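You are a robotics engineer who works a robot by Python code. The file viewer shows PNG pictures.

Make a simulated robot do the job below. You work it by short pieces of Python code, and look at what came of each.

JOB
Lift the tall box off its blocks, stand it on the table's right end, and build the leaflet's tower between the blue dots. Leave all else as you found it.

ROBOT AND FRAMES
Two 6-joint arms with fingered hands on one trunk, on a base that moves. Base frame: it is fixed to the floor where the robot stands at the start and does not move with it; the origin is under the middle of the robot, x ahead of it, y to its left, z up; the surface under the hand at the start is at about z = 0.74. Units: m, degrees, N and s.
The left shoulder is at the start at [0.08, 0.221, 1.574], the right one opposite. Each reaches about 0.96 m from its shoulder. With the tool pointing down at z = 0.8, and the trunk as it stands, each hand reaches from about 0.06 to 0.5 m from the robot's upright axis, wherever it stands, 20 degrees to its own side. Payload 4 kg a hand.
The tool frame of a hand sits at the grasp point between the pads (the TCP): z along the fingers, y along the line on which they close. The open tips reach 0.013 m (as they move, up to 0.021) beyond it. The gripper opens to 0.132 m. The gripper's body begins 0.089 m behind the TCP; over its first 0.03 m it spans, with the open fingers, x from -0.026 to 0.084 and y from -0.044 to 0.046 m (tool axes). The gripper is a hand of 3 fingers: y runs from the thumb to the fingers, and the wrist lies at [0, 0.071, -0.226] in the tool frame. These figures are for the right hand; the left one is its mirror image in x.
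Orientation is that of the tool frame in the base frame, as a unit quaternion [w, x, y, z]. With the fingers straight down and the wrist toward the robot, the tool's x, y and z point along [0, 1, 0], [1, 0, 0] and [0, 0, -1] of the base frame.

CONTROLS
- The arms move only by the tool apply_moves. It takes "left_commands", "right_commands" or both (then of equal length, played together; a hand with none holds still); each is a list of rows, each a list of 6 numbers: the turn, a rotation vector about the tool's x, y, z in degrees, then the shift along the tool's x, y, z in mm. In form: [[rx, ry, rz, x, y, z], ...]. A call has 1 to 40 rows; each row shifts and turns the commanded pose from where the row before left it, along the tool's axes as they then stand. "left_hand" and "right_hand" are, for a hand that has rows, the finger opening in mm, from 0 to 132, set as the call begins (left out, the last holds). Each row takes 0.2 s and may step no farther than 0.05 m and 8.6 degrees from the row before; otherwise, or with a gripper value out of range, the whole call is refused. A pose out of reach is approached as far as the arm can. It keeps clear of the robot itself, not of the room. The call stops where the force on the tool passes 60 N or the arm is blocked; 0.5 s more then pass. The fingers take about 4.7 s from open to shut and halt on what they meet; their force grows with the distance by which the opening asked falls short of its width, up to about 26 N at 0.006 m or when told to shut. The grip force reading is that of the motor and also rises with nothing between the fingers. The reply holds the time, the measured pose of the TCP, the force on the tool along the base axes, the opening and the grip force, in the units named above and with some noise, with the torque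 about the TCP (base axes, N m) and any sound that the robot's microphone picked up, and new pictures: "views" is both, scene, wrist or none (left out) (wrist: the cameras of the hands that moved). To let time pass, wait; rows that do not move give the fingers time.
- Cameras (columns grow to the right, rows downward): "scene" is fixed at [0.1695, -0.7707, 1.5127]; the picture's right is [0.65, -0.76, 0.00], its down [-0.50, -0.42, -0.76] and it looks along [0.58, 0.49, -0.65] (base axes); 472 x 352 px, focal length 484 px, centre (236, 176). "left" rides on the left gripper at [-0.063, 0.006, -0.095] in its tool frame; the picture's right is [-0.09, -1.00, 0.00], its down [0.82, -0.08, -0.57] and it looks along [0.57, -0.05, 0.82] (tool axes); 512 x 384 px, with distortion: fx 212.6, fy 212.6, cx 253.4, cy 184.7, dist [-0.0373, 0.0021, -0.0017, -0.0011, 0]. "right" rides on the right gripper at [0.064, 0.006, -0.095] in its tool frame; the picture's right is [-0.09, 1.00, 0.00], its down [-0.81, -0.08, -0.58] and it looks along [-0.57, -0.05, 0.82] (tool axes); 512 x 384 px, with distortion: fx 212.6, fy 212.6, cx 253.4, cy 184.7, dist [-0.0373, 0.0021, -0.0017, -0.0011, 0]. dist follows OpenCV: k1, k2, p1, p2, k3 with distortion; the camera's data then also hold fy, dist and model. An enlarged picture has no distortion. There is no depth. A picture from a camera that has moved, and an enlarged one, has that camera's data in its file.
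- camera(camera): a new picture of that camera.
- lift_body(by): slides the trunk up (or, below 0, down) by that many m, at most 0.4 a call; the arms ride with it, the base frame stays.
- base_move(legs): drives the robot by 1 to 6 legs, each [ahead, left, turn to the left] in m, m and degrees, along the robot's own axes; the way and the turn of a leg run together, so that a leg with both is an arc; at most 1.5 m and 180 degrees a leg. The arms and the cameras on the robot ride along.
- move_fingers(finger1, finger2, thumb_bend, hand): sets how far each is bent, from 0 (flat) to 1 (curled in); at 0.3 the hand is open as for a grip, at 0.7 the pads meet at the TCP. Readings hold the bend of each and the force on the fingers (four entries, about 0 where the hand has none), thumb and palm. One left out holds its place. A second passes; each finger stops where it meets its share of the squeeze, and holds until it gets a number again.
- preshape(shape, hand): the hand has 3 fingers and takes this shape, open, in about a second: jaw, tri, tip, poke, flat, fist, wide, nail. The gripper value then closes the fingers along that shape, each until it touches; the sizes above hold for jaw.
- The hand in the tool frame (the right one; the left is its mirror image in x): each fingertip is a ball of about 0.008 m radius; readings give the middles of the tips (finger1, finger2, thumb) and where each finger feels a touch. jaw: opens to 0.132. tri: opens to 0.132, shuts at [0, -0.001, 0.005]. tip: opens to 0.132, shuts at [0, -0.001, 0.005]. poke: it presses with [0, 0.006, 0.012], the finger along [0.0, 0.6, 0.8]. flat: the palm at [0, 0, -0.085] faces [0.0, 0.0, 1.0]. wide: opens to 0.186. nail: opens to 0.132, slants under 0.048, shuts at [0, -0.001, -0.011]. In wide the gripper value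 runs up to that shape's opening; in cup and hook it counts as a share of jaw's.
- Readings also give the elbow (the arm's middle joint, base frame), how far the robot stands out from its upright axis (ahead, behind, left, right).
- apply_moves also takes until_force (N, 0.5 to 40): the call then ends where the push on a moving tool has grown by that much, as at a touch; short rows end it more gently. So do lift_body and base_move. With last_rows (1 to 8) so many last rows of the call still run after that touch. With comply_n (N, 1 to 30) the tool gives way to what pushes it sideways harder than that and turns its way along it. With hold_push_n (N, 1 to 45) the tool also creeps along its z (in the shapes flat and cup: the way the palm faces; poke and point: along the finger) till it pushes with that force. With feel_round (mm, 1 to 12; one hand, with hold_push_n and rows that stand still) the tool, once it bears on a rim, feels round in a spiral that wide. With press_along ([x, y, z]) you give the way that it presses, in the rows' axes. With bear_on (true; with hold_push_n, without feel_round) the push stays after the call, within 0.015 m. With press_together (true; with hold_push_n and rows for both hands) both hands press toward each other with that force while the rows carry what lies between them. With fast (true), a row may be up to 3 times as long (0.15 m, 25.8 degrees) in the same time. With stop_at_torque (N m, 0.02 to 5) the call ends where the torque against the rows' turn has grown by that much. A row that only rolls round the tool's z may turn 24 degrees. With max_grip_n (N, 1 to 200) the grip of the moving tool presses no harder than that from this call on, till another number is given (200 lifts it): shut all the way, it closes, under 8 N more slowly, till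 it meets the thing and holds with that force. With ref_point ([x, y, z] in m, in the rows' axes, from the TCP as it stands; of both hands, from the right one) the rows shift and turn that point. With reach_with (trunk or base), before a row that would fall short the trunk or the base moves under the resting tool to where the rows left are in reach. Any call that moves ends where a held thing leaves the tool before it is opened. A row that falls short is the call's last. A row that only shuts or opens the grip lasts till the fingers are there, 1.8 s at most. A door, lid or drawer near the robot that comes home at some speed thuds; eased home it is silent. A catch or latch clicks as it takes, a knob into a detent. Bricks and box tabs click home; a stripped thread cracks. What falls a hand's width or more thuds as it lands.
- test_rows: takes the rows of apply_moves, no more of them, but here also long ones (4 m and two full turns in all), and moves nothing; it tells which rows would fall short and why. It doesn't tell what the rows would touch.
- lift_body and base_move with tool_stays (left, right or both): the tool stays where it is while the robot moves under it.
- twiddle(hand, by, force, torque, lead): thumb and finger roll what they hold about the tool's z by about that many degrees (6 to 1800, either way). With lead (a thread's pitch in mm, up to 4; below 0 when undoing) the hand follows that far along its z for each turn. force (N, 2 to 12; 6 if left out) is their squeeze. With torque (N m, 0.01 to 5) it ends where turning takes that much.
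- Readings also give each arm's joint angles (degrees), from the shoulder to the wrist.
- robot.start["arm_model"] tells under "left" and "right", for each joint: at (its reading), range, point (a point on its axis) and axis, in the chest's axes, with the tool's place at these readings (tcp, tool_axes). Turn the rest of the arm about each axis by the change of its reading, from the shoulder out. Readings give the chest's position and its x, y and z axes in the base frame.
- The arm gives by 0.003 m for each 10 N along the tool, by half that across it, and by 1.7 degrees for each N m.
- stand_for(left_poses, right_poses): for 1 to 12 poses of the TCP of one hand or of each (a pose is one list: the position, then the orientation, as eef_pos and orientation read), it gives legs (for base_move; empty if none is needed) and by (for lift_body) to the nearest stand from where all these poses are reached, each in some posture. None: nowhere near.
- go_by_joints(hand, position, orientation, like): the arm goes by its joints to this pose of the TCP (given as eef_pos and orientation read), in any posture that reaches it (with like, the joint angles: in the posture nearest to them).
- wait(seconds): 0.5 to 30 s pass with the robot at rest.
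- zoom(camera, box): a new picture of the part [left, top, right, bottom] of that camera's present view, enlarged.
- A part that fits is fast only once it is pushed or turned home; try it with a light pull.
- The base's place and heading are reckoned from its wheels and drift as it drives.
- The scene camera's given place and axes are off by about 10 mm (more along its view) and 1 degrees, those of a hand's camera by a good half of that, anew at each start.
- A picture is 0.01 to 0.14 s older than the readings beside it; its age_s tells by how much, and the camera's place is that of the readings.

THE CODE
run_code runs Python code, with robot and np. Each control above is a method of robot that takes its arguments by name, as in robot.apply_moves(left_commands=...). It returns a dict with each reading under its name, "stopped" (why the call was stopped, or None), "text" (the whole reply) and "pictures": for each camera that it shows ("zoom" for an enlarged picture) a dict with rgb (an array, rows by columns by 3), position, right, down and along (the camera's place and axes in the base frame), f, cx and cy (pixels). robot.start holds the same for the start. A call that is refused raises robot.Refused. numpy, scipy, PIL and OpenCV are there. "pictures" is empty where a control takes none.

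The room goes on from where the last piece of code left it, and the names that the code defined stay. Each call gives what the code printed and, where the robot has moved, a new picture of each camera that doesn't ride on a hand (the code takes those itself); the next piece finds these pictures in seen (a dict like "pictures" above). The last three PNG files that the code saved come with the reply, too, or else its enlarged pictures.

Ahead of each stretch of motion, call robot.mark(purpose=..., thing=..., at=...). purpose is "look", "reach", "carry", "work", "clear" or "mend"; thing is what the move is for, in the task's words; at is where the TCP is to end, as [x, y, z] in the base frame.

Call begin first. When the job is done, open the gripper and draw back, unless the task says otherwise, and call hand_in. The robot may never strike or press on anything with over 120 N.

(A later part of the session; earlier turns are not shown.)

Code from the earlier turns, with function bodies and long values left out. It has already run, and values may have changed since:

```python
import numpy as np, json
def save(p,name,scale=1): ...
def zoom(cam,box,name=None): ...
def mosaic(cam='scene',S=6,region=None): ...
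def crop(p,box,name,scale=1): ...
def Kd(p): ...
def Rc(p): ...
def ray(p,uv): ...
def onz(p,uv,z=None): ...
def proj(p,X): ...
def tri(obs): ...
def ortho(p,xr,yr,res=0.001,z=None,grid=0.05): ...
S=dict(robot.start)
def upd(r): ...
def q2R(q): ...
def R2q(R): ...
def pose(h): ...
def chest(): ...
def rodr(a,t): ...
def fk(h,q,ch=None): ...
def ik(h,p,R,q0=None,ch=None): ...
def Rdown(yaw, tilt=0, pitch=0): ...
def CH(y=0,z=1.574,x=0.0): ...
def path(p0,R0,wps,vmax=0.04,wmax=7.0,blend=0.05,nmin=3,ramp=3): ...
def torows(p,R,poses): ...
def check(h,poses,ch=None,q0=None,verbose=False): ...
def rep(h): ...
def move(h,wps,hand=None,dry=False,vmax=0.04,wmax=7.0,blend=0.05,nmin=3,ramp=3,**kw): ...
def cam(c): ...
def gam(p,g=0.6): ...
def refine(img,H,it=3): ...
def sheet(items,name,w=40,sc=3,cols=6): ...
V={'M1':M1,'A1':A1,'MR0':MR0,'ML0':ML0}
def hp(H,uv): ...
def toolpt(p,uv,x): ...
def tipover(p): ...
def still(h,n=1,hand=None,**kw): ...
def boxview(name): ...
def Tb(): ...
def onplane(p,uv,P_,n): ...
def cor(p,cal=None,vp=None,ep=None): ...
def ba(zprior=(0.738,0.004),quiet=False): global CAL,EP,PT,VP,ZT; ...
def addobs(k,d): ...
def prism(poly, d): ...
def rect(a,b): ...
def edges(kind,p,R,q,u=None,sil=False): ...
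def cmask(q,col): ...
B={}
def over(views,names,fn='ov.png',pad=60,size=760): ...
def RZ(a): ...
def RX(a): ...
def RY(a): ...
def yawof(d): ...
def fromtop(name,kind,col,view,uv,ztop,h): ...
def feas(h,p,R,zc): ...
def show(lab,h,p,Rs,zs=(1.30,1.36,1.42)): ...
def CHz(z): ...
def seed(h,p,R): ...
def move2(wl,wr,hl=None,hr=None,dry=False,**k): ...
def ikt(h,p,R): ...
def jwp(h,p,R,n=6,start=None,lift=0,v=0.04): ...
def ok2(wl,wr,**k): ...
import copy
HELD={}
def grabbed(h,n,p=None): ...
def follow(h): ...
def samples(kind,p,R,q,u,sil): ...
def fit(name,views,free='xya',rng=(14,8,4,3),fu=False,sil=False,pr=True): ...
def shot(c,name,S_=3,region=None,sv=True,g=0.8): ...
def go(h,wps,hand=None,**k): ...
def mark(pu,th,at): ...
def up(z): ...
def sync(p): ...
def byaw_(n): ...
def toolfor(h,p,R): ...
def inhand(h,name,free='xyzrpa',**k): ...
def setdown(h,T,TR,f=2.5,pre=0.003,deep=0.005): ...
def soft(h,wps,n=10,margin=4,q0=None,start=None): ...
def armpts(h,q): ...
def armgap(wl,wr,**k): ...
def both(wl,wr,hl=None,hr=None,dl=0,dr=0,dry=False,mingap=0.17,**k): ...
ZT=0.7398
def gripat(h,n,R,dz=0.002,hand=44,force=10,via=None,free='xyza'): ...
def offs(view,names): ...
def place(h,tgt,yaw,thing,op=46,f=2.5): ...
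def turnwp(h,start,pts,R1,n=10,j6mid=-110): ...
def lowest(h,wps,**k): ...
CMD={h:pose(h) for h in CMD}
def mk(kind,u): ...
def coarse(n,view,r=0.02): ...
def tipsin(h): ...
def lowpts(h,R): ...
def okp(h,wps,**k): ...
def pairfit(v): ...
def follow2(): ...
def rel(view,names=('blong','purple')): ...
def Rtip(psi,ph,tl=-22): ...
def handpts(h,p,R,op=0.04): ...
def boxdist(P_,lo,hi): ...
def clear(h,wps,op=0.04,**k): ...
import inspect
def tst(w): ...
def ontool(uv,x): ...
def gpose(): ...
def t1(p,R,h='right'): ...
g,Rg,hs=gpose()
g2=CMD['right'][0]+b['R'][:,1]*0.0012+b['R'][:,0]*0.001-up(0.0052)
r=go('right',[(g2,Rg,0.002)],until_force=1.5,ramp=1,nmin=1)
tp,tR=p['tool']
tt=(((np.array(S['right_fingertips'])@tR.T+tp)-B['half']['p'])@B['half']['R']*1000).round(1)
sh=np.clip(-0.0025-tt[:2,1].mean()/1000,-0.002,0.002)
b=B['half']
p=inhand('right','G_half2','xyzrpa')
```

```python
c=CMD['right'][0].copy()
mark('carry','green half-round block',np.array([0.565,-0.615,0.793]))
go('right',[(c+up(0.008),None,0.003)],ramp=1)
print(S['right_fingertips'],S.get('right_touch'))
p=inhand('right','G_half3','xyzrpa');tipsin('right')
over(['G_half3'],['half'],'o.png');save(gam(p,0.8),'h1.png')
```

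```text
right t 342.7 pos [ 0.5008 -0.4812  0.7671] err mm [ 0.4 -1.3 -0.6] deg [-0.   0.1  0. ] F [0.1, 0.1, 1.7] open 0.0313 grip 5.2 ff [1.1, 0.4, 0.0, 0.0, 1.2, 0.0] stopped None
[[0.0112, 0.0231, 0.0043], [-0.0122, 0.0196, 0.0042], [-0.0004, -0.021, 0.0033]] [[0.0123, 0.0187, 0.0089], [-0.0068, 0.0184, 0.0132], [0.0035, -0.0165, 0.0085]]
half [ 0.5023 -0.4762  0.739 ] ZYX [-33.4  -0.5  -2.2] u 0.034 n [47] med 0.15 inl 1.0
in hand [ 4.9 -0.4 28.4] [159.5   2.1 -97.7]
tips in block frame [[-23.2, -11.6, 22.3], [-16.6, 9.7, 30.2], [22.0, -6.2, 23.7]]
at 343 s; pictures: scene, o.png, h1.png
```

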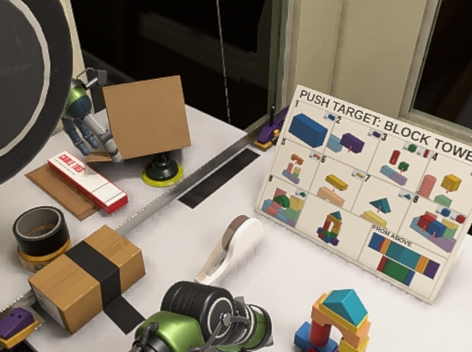

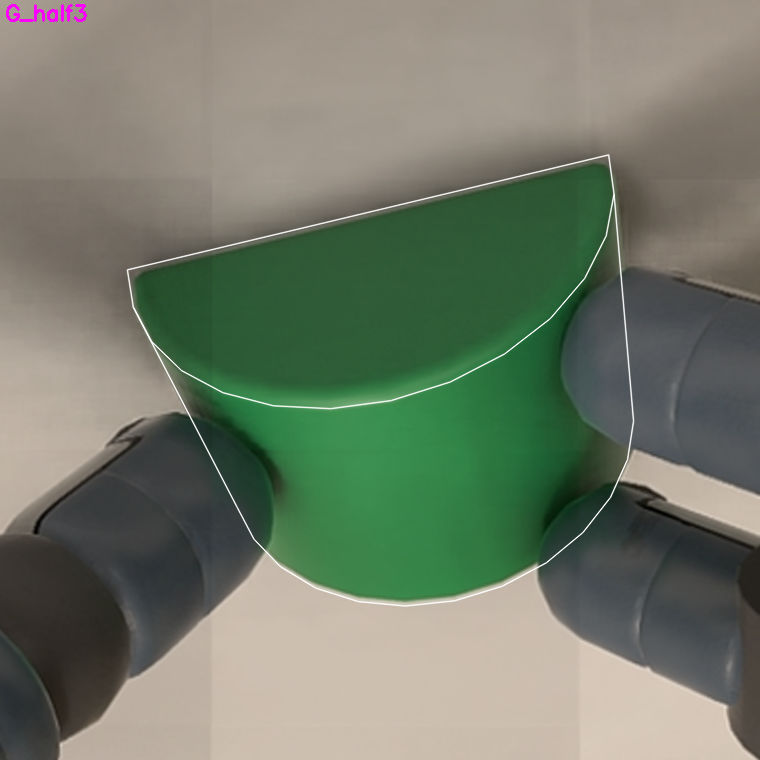

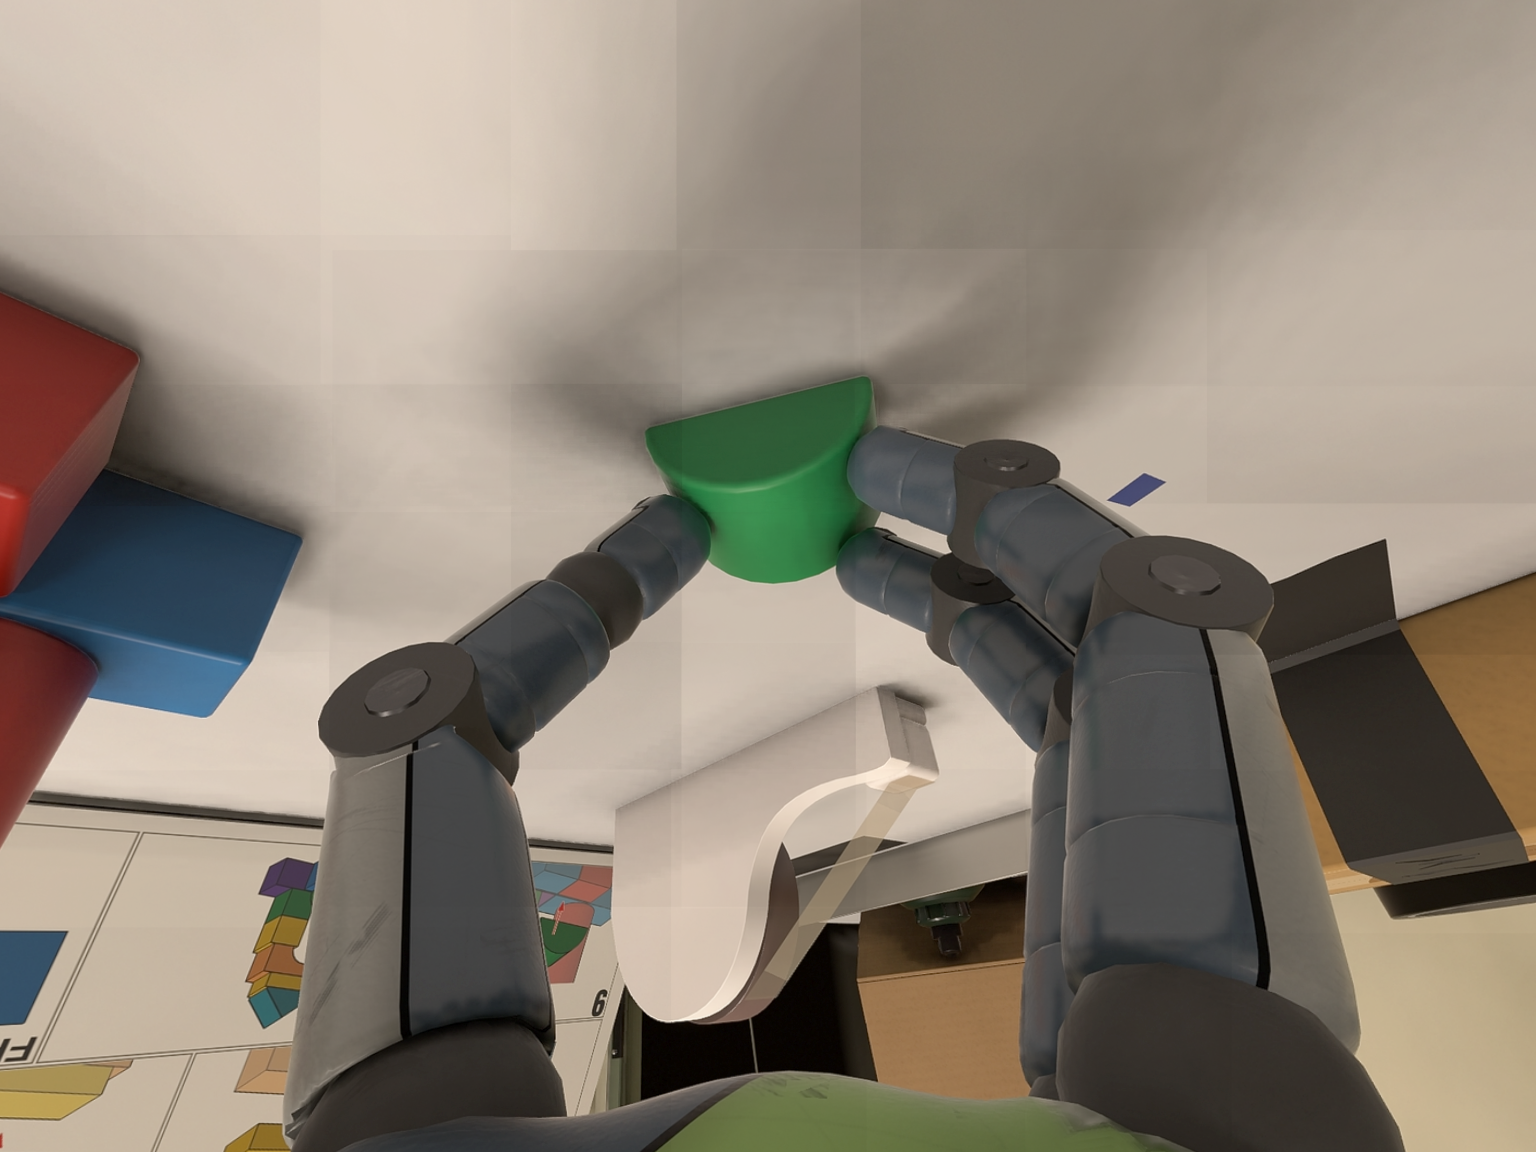

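```python
HELD.pop('right',None)
B['half']['R']=RZ(-33.4);B['half']['p']=np.array([0.5023,-0.4762,ZT])
PC=(B['rcube']['p']+B['bcube']['p'])/2;print(PC)
def ppose(c,yw,tl=-25):
    R=Rdown(yw,tl);return np.array([c[0],c[1],ZT+0.0185])+Rdown(yw)[:,0]*0.0025-R[:,2]*0.005,R
gp,Rp=ppose(PC,89);print(gp)
c=CMD['right'][0].copy()
wa=[(c+up(0.025),None,0.012),(np.array([0.515,-0.57,0.80]),Rdown(105,-20),0.03),(gp+[-0.035,0,0.018],Rp,0.025)]
move('right',wa,dry=True,blend=0.02);clear('right',wa,0.085,blend=0.02)
def tl(w):
    L=[];R0=CMD['right'][1]
    for p,R,*_ in w:
        R0=R0 if R is None else R;L.append((np.array(p),R0))
    return robot.test_rows(right_commands=torows(*CMD['right'],L))['text'].split('\n')[0][:170]
for PO,yo in [((0.50,-0.615),89),((0.505,-0.59),110),((0.505,-0.58),120),((0.505,-0.575),135),((0.51,-0.575),100)]:
    go_,Ro=ppose(PO,yo);hp=B['half']['p']
    w=wa+[(gp,Rp),(gp+[-0.025,0,0],Rp),(go_,Ro),(go_+up(0.04),Ro),(hp+up(0.06),Rdown(56.6,0)),(hp+up(0.018),None),(hp+up(0.06),None),(np.r_[PO,ZT+0.06],Rdown(yo-90)),(np.r_[PO,ZT+0.052],None),(np.r_[PO,ZT+0.085],None),(go_+up(0.05),Ro),(go_,Ro)]
    print(PO,yo,tl(w))
```

```text
[ 0.5691 -0.6154  0.7568]
[ 0.5645 -0.6153  0.7628]
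13 rows; worst 0.0 [  -7.  -28.    0.  106.  -44.  -62. -118.] [  6. -24.   0. 114. -20. -47. -72.] maxstep [2. 1. 0. 2. 4. 2. 7.]
every row is in reach
right fingertips at the last pose, as now bent (base frame): [[0.521, -0.593, 0.77], [0.543, -0.596, 0.78], [0.531, -0.638, 0.776]]
tower 0.029 0.165; base 0.031 0.261; cubes 0.014 0.245; box 0.264 0.409; parcel 0.187 0.316; disp 0.17 0.318; rolls 0.333 0.434; wall 0.775 0.849 low 0.747
(0.5, -0.615) 89 right hand would fall short: row 8, 9, 10, 11, 12, 13, 14 (row 8: joint 5 at its end (1 is at the shoulder); short by 0.024 m and 7.0 degrees; another posture of the arm 
(0.505, -0.59) 110 right hand would fall short: row 7, 8, 10, 11, 12, 13, 14 (row 7: the arm would meet the robot's body; short by 0.011 m and 0.0 degrees; another posture of the arm reache
(0.505, -0.58) 120 right hand would fall short: row 6, 7, 8, 9, 10, 11, 12, 13, 14, 15 (row 6: the arm would meet the robot's body; short by 0.01 m and 6.0 degrees; the last pose is in reac
(0.505, -0.575) 135 right hand would fall short: row 6, 7, 8, 10, 11, 12, 13, 14, 15 (row 6: the arm would meet the robot's body; short by 0.025 m and 22.0 degrees; the last pose is in reach
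(0.51, -0.575) 100 right hand would fall short: row 8, 10, 11, 12, 13, 14 (row 8: joint 5 at its end (1 is at the shoulder); short by 0.017 m and 8.0 degrees; another posture of the arm rea
at 343 s; pictures: scene
```

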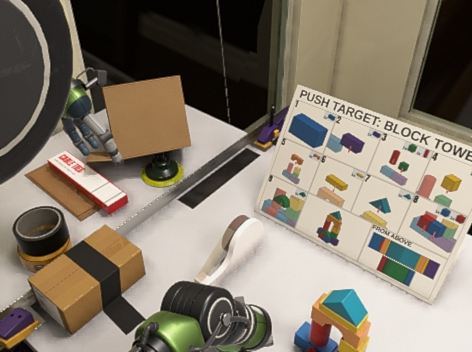

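```python
print([j['range'] for j in robot.start['arm_model']['right']['joints']] if 'joints' in robot.start['arm_model']['right'] else robot.start['arm_model']['right'].keys())
for dz in (0,0.05,0.08,0.11):
  for PO,yo,pt in [((0.50,-0.615),89,0),((0.50,-0.615),89,-5),((0.505,-0.59),110,-3),((0.505,-0.58),125,-3)]:
    go_,Ro=ppose(PO,yo);hp=B['half']['p']
    w=[(c+up(dz),None)]+wa[1:]+[(gp,Rp),(gp+[-0.025,0,0],Rp),(go_,Ro),(go_+up(0.04),Ro),(hp+up(0.055),Rtip(56.6,pt,0)),(hp+up(0.018),None),(hp+up(0.06),None),(np.r_[PO,ZT+0.06],Rtip(yo-90,pt,0)),(np.r_[PO,ZT+0.052],None),(np.r_[PO,ZT+0.085],None),(go_+up(0.05),Ro),(go_,Ro)]
    print(dz,PO,yo,pt,tl([(np.array(x[0])-up(dz),x[1]) for x in w])[:130])
```

```text
dict_keys(['at', 'range', 'point', 'axis', 'slides', 'tcp', 'tool_axes'])
0 (0.5, -0.615) 89 0 right hand would fall short: row 8, 9, 10, 11, 12, 13, 14 (row 8: joint 5 at its end (1 is at the shoulder); short by 0.022 m and 
0 (0.5, -0.615) 89 -5 right hand would fall short: row 8, 10, 11, 12, 13, 14 (row 8: joint 5 at its end (1 is at the shoulder); short by 0.01 m and 3.0 
0 (0.505, -0.59) 110 -3 right hand would fall short: row 7, 8, 10, 11, 12, 13, 14 (row 7: the arm would meet the robot's body; short by 0.013 m and 0.0 de
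0 (0.505, -0.58) 125 -3 right hand would fall short: row 6, 7, 8, 10, 11, 12, 13, 14, 15 (row 6: the arm would meet the robot's body; short by 0.017 m and
0.05 (0.5, -0.615) 89 0 right hand would fall short: row 11, 12, 13, 14 (row 11: joint 5 at its end (1 is at the shoulder); short by 0.125 m and 52.0 degr
0.05 (0.5, -0.615) 89 -5 right hand would fall short: row 11, 12, 13, 14 (row 11: joint 5 at its end (1 is at the shoulder); short by 0.066 m and 28.0 degr
0.05 (0.505, -0.59) 110 -3 right hand would fall short: row 11, 13, 14 (row 11: joint 5 at its end (1 is at the shoulder); short by 0.034 m and 11.0 degrees;
0.05 (0.505, -0.58) 125 -3 right hand would fall short: row 6, 7, 13, 14, 15 (row 6: the arm would meet the robot's body; short by 0.013 m and 9.0 degrees; t
0.08 (0.5, -0.615) 89 0 right hand would fall short: row 11, 12, 13, 14 (row 11: joint 5 at its end (1 is at the shoulder); short by 0.046 m and 19.0 degr
0.08 (0.5, -0.615) 89 -5 right hand would fall short: row 13 (row 13: joint 5 at its end (1 is at the shoulder); short by 0.013 m and 0.0 degrees; another 
0.08 (0.505, -0.59) 110 -3 right hand would fall short: row 13 (row 13: joint 5 at its end (1 is at the shoulder); short by 0.005 m and 0.0 degrees; another 
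0.08 (0.505, -0.58) 125 -3 right hand would fall short: row 6, 7, 14, 15 (row 6: the arm would meet the robot's body; short by 0.009 m and 7.0 degrees; the l
0.11 (0.5, -0.615) 89 0 right hand would fall short: row 13 (row 13: joint 5 at its end (1 is at the shoulder); short by 0.006 m and 0.0 degrees; another 
0.11 (0.5, -0.615) 89 -5 every row is in reach
0.11 (0.505, -0.59) 110 -3 every row is in reach
0.11 (0.505, -0.58) 125 -3 right hand would fall short: row 7, 8, 14, 15 (row 7: the arm would meet the robot's body; short by 0.027 m and 0.0 degrees; anoth
at 343 s; pictures: scene
```

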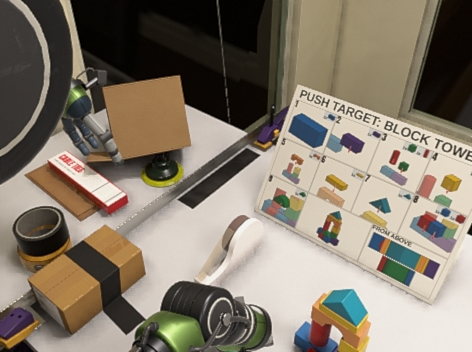

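```python
dz=0.12;PO=np.array([0.50,-0.61]);yo=95;pt=-4
go_,Ro=ppose(PO,yo)
w=[(c+up(dz),None)]+wa[1:]+[(gp,Rp),(gp+[-0.025,0,0],Rp),(go_,Ro),(go_+up(0.04),Ro),(hp+up(0.055),Rtip(56.6,pt,0)),(hp+up(0.018),None),(hp+up(0.06),None),(np.r_[PO,ZT+0.06],Rtip(yo-90,pt,0)),(np.r_[PO,ZT+0.052],None),(np.r_[PO,ZT+0.085],None),(go_+up(0.05),Ro),(go_,Ro)]
t=tl([(np.array(x[0])-up(dz),x[1]) for x in w]);print(t);assert 'every row' in t
mark('mend','green half-round block',c+up(dz))
still('right',1,hand=44)
r=upd(robot.lift_body(by=dz));print(r['stopped'],S['chest position'])
for h in CMD:CMD[h]=pose(h)
rep('right')
mark('reach','red and blue front cubes',gp)
wa=[(np.array([0.515,-0.57,0.825]),Rdown(105,-20),0.035),(gp+[-0.035,0,0.018],Rp,0.025)]
clear('right',wa,0.085,blend=0.02)
go('right',wa,hand=82,blend=0.02)
p=shot('right','PR0',sv=False);sync(p);save(gam(p,0.8),'h1.png')
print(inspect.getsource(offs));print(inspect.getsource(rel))
offs('PR0',['rcube','bcube','blong','purple','cyl','gcube','ycube'])
over(['PR0'],['rcube','bcube','blong','purple'],'o.png')
```

```text
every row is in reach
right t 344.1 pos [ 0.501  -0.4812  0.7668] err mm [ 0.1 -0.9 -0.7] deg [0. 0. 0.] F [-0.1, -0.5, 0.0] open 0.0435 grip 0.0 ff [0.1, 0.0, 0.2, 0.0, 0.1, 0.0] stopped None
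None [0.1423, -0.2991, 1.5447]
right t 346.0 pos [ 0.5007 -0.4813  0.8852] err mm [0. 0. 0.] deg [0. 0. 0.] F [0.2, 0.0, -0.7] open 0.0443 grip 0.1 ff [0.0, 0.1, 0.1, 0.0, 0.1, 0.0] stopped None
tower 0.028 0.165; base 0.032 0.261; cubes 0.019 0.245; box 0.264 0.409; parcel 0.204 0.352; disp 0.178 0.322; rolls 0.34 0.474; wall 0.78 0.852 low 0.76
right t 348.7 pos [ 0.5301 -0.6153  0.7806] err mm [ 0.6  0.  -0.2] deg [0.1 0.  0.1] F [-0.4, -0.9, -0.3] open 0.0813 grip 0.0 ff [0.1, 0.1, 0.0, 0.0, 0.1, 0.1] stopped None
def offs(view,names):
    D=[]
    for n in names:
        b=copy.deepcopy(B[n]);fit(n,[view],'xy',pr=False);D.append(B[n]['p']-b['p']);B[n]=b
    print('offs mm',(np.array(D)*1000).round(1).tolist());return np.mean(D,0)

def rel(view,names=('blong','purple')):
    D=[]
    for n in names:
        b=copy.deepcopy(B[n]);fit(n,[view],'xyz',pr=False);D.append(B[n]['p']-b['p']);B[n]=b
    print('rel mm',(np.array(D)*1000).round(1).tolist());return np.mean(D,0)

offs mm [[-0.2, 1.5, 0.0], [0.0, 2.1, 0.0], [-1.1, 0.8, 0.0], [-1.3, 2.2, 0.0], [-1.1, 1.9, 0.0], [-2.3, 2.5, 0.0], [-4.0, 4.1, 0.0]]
at 349 s; pictures: scene, h1.png, o.png
```

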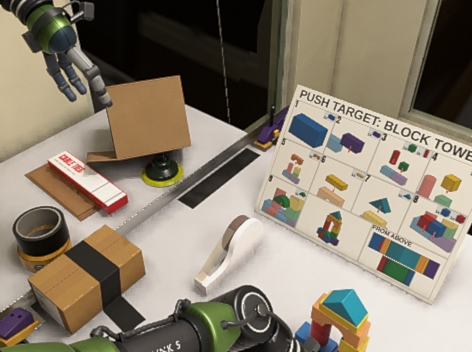

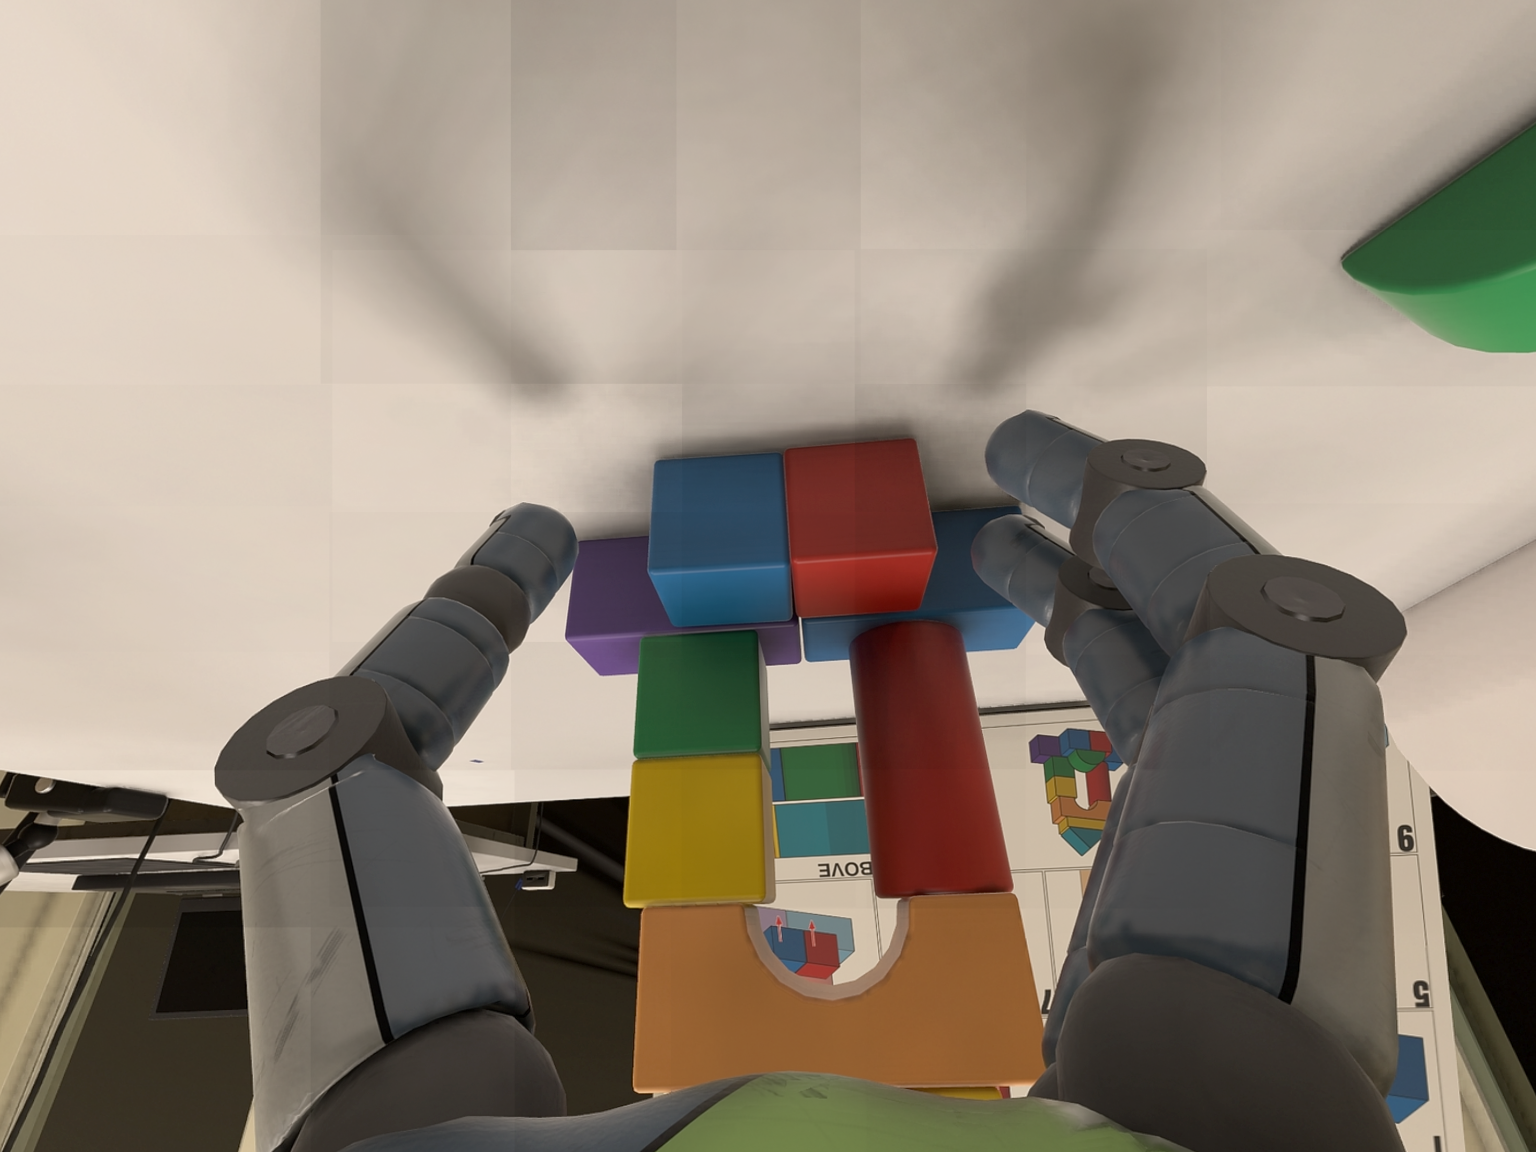

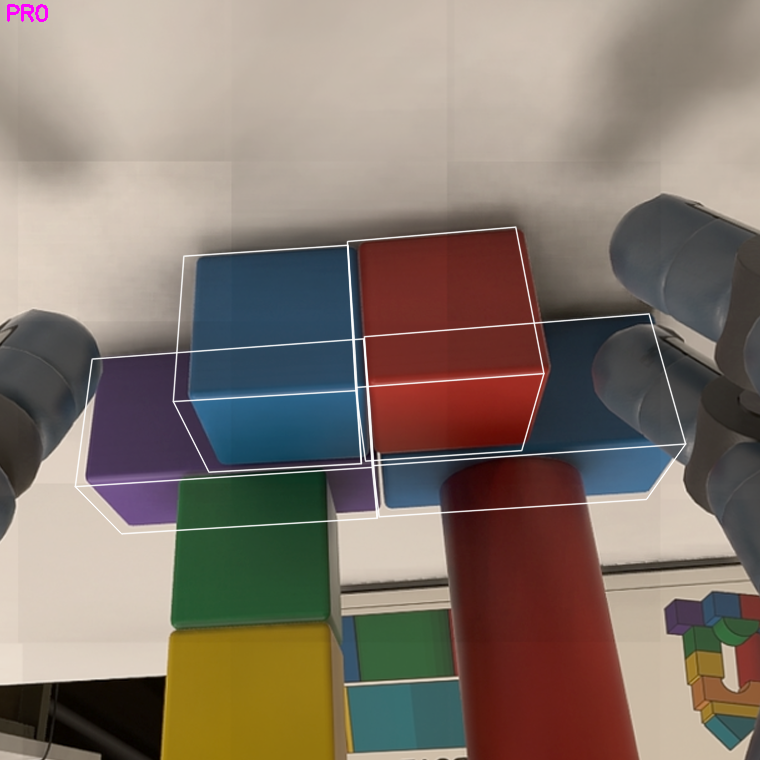

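```python
B_left=copy.deepcopy(B)
for n in ['rcube','bcube','blong','purple','gcube','ycube','arch']:fit(n,['PR0'],'xyza')
fit('cyl',['PR0'],'xyz')
over(['PR0'],['rcube','bcube','blong','purple','gcube','cyl'],'o.png')
tp,tR=V['PR0']['tool'];print(np.array(S['right_fingertips'])@tR.T+tp, proj(cor(V['PR0']),np.array(S['right_fingertips'])@tR.T+tp))
```

```text
rcube [ 0.5705 -0.5965  0.7554] ZYX [-1.6 -0.   0.1] u 0.034 n [119] med 0.27 inl 0.99
bcube [ 0.5716 -0.6309  0.7547] ZYX [177.5   0.   -0.1] u 0.034 n [119] med 0.13 inl 1.0
blong [ 0.6066 -0.579   0.7553] ZYX [-92.8   0.    0. ] u 0.034 n [74] med 0.13 inl 0.95
purple [ 0.6084 -0.6481  0.7543] ZYX [88.6  0.   0. ] u 0.034 n [128] med 0.3 inl 0.96
gcube [ 0.6069 -0.6422  0.7893] ZYX [87.8  0.   0. ] u 0.034 n [86] med 0.19 inl 0.96
ycube [ 0.6097 -0.6442  0.823 ] ZYX [-96.4   0.    0. ] u 0.034 n [116] med 0.25 inl 0.93
arch [ 0.6023 -0.6106  0.8573] ZYX [99.5  0.   0. ] u 0.034 n [82] med 0.34 inl 0.88
cyl [ 0.6097 -0.5821  0.8059] ZYX [-25.3   0.    0. ] u 0.034 n [106] med 0.25 inl 0.96
[[ 0.5224 -0.5655  0.7719]
 [ 0.5439 -0.5661  0.7812]
 [ 0.5318 -0.664   0.7776]] [[1035.9692  458.2923]
 [1016.6097  558.914 ]
 [ 534.9967  554.8289]]
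at 349 s; pictures: o.png
```

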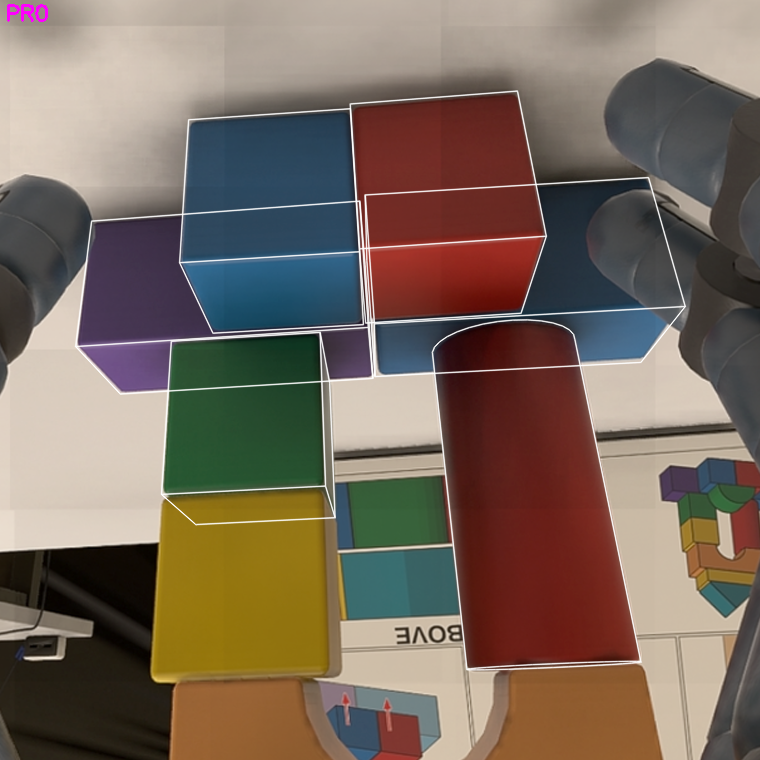

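```python
for n in('ycube','arch'):B[n]=copy.deepcopy(B_left[n])
PC=np.array([0.5702,-0.6137]);gp,Rp=ppose(PC,88.6)
mark('reach','red and blue front cubes',gp)
go('right',[(gp+[-0.008,0,0.003],Rp,0.012),(gp,None,0.005)],blend=0.004)
assert np.linalg.norm(S['right_force'] if 'right_force' in S else 0)<2.5
still('right',1,hand=0,max_grip_n=8);print(S['right_fingertips'],S.get('right_touch'))
p=shot('right','PR1',sv=False);sync(p);save(gam(p,0.8),'h1.png')
for n in ['rcube','bcube','blong','purple','gcube']:fit(n,['PR1'],'xyza',rng=(8,4,3))
fit('cyl',['PR1'],'xyz',rng=(8,4,3))
tp,tR=p['tool'];print(tp,np.array(S['right_fingertips'])@tR.T+tp)
over(['PR1'],['rcube','bcube','blong','purple','gcube','cyl'],'o.png')
```

```text
right t 350.6 pos [ 0.5642 -0.6137  0.7622] err mm [-1.4 -0.1 -0.6] deg [-0.2  0.4  0.1] F [0.0, -0.5, 0.5] open 0.0813 grip 0.0 ff [0.1, 0.0, 0.0, 0.1, 0.0, 0.1] stopped None
right t 355.7 pos [ 0.5643 -0.6136  0.7624] err mm [-1.3 -0.  -0.4] deg [-0.2  0.2  0.1] F [0.2, -0.2, 0.0] open 0.0632 grip 8.2 ff [4.3, 4.2, 0.0, 0.0, 8.5, 0.0] stopped None
[[0.0126, 0.0405, 0.0058], [-0.0117, 0.0395, 0.0054], [0.0006, -0.0404, 0.0038]] [[0.0118, 0.034, 0.0044], [-0.0109, 0.0342, 0.006], [0.0002, -0.0332, 0.0037]]
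rcube [ 0.571  -0.5962  0.7562] ZYX [-1.5 -0.   0.1] u 0.034 n [119] med 0.03 inl 0.99
bcube [ 0.5722 -0.631   0.7555] ZYX [176.6   0.   -0.1] u 0.034 n [153] med 0.44 inl 0.92
blong [ 0.6118 -0.5786  0.7546] ZYX [-92.1   0.    0. ] u 0.034 n [35] med 0.2 inl 0.9
purple [ 0.6157 -0.6504  0.7533] ZYX [87.9  0.   0. ] u 0.034 n [71] med 0.26 inl 0.99
gcube [ 0.6094 -0.6428  0.7894] ZYX [85.6  0.   0. ] u 0.034 n [78] med 0.34 inl 0.92
cyl [ 0.6094 -0.5814  0.8074] ZYX [-25.3   0.    0. ] u 0.034 n [88] med 0.24 inl 0.95
[ 0.5646 -0.6132  0.7633] [[ 0.5565 -0.5726  0.7527]
 [ 0.5783 -0.574   0.7632]
 [ 0.5647 -0.6537  0.7598]]
at 363 s; pictures: scene, h1.png, o.png
```

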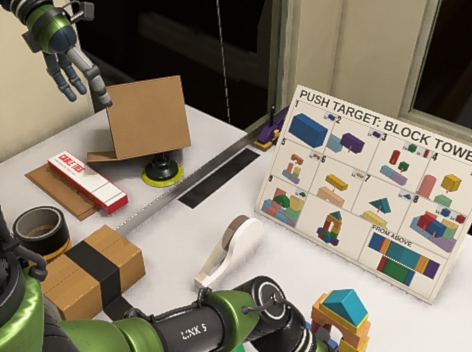

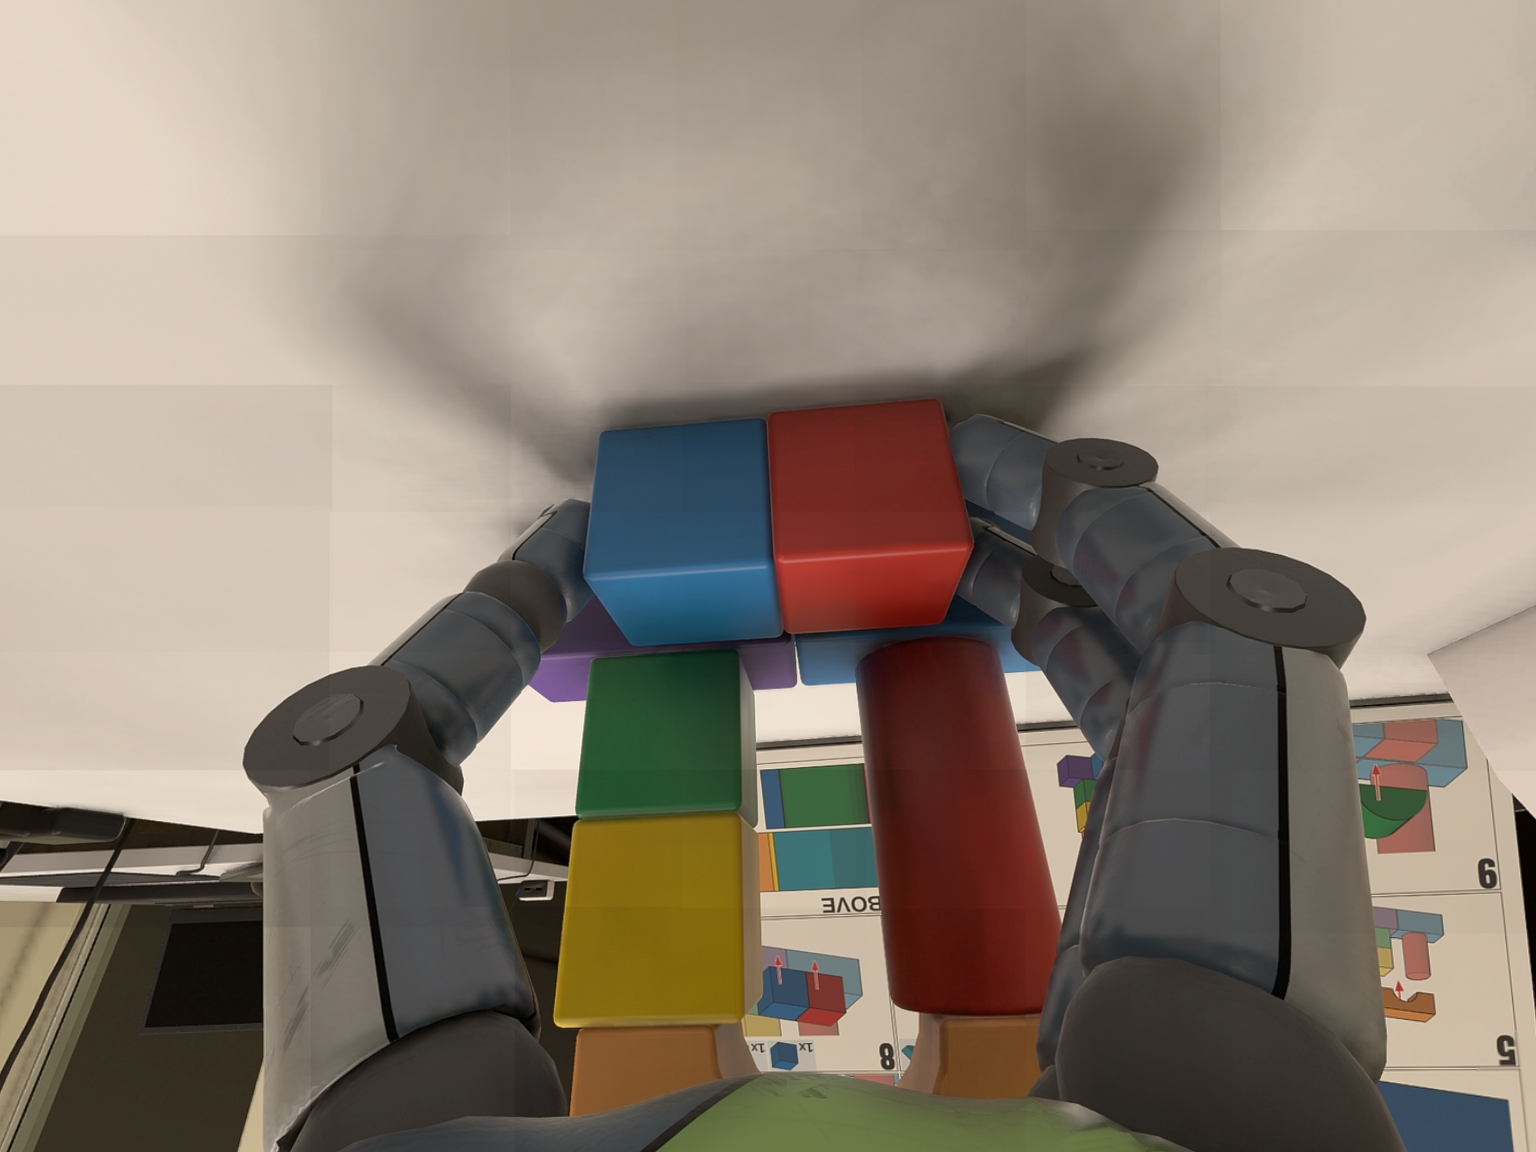

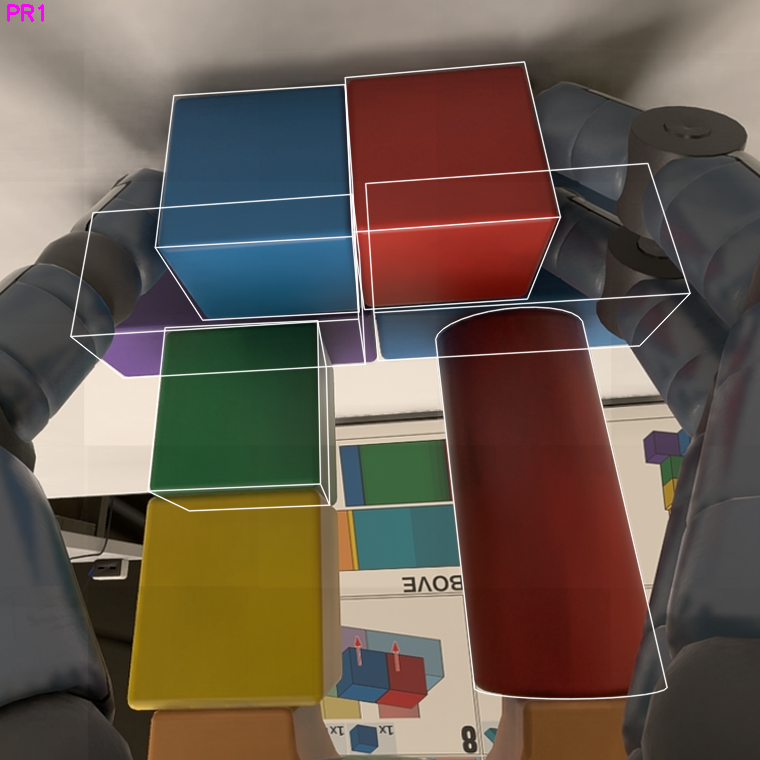

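```python
REF={n:copy.deepcopy(B[n]) for n in('rcube','bcube')};REFT=V['PR1']['tool']
for n in ['blong','purple','gcube','cyl']:
    B[n]=copy.deepcopy(B_left[n]);fit(n,['PR0'],'xyz',pr=False)
grabbed('right','rcube',V['PR1'])
c=CMD['right'][0].copy();go_,Ro=ppose(PO,yo);go_[2]=c[2]
mark('carry','red and blue front cubes',go_)
go('right',[(c+[-0.008,0,0.003],None,0.006),(go_+up(0.004),Ro,0.02)],blend=0.003)
go('right',[(go_-up(0.003),Ro,0.0018)],until_force=2.0,ramp=1)
p=inhand('right','PO0','xyza',rng=(8,4,3))
Q=B['rcube']['R']@REF['rcube']['R'].T;B['bcube']['p']=B['rcube']['p']+Q@(REF['bcube']['p']-REF['rcube']['p']);B['bcube']['R']=Q@REF['bcube']['R']
fit('bcube',['PO0'],'xyza',rng=(8,4,3));save(gam(p,0.8),'h1.png')
```

```text
in hand [-2.5 17.2  9. ] [-179.8  -24.8 -179.9]
right t 365.8 pos [ 0.4953 -0.6109  0.7668] err mm [-0.1 -0.5 -0.5] deg [ 0.2 -0.3 -0. ] F [-0.1, 0.0, -0.1] open 0.0632 grip 7.7 ff [4.1, 4.1, 0.2, 0.0, 8.3, 0.1] stopped None
right t 368.0 pos [ 0.4969 -0.6107  0.7625] err mm [ 1.5 -0.3  2.2] deg [ 0.2 -0.2 -0.3] F [0.1, 0.2, 2.4] open 0.0632 grip 8.0 ff [4.3, 3.8, 0.0, 0.1, 8.2, 0.1] stopped stopped in row 5 (right hand): the force on the tool changed by as much as was asked; the commanded pose now lies on the row's line, as far along as the tool got
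rcube [ 0.5015 -0.5923  0.756 ] ZYX [ 4.7 -0.4  0.5] u 0.034 n [119] med 0.25 inl 1.0
in hand [-2.5 17.3  8.9] [-179.8  -24.8 -179.9]
bcube [ 0.5068 -0.6268  0.7551] ZYX [-177.     0.4   -0.5] u 0.034 n [124] med 0.54 inl 0.89
at 375 s; pictures: scene, h1.png
```

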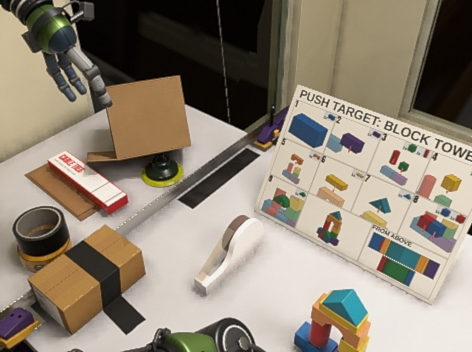

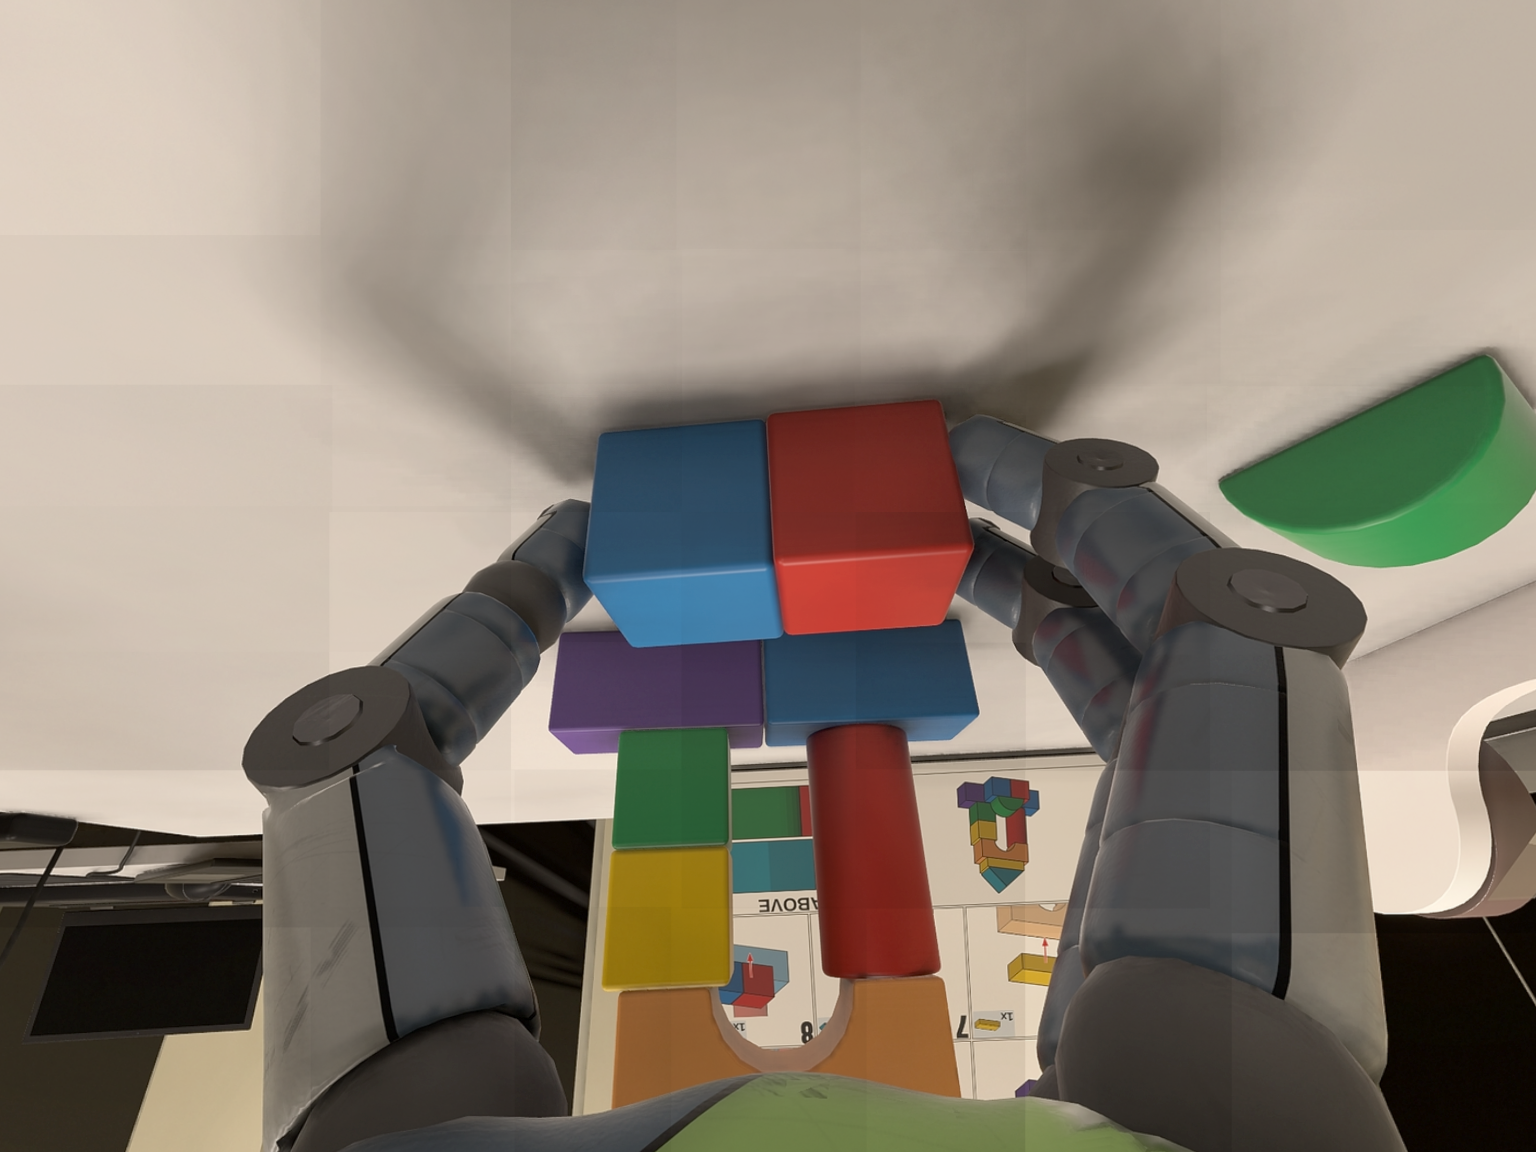

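```python
B['half']['p'][2]=ZT-0.001;hp=B['half']['p'].copy();c=CMD['right'][0].copy()
Rf=Rtip(float(byaw_('half'))+90,-2,0)
mark('clear','red and blue front cubes',c+up(0.045))
still('right',1,hand=73)
w=[(c+up(0.04),None,0.018),(np.array([0.505,-0.55,0.815]),Rtip(78,-1,-12),0.03),(np.r_[hp[:2],0.80],Rf,0.025)]
clear('right',w,0.076,blend=0.015)
mark('reach','green half-round block',np.r_[hp[:2],0.758])
go('right',w,blend=0.015)
p=shot('right','RF0',sv=False);sync(p);fit('half',['RF0'],'xya');over(['RF0'],['half'],'o.png');save(gam(p,0.8),'h1.png')
```

```text
right t 376.5 pos [ 0.4964 -0.6106  0.762 ] err mm [-0.6 -0.5 -0.9] deg [-0.   0.1  0. ] F [0.0, -0.3, -1.1] open 0.0722 grip 0.1 ff [0.1, 0.0, 0.1, 0.0, 0.0, 0.1] stopped None
tower 0.061 0.181; base 0.061 0.277; cubes 0.028 0.255; box 0.269 0.402; parcel 0.178 0.287; disp 0.127 0.23; rolls 0.323 0.388; wall 0.761 0.776 low 0.746
right t 379.4 pos [ 0.5009 -0.4763  0.7984] err mm [-1.4 -0.1 -1.6] deg [-0.3  0.1  0. ] F [0.8, 1.0, -0.7] open 0.0726 grip 0.0 ff [0.0, 0.0, 0.0, 0.1, 0.1, 0.0] stopped None
half [ 0.5017 -0.4773  0.7388] ZYX [-32.8   0.    0. ] u 0.034 n [58] med 0.01 inl 1.0
at 379 s; pictures: scene, o.png, h1.png
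```

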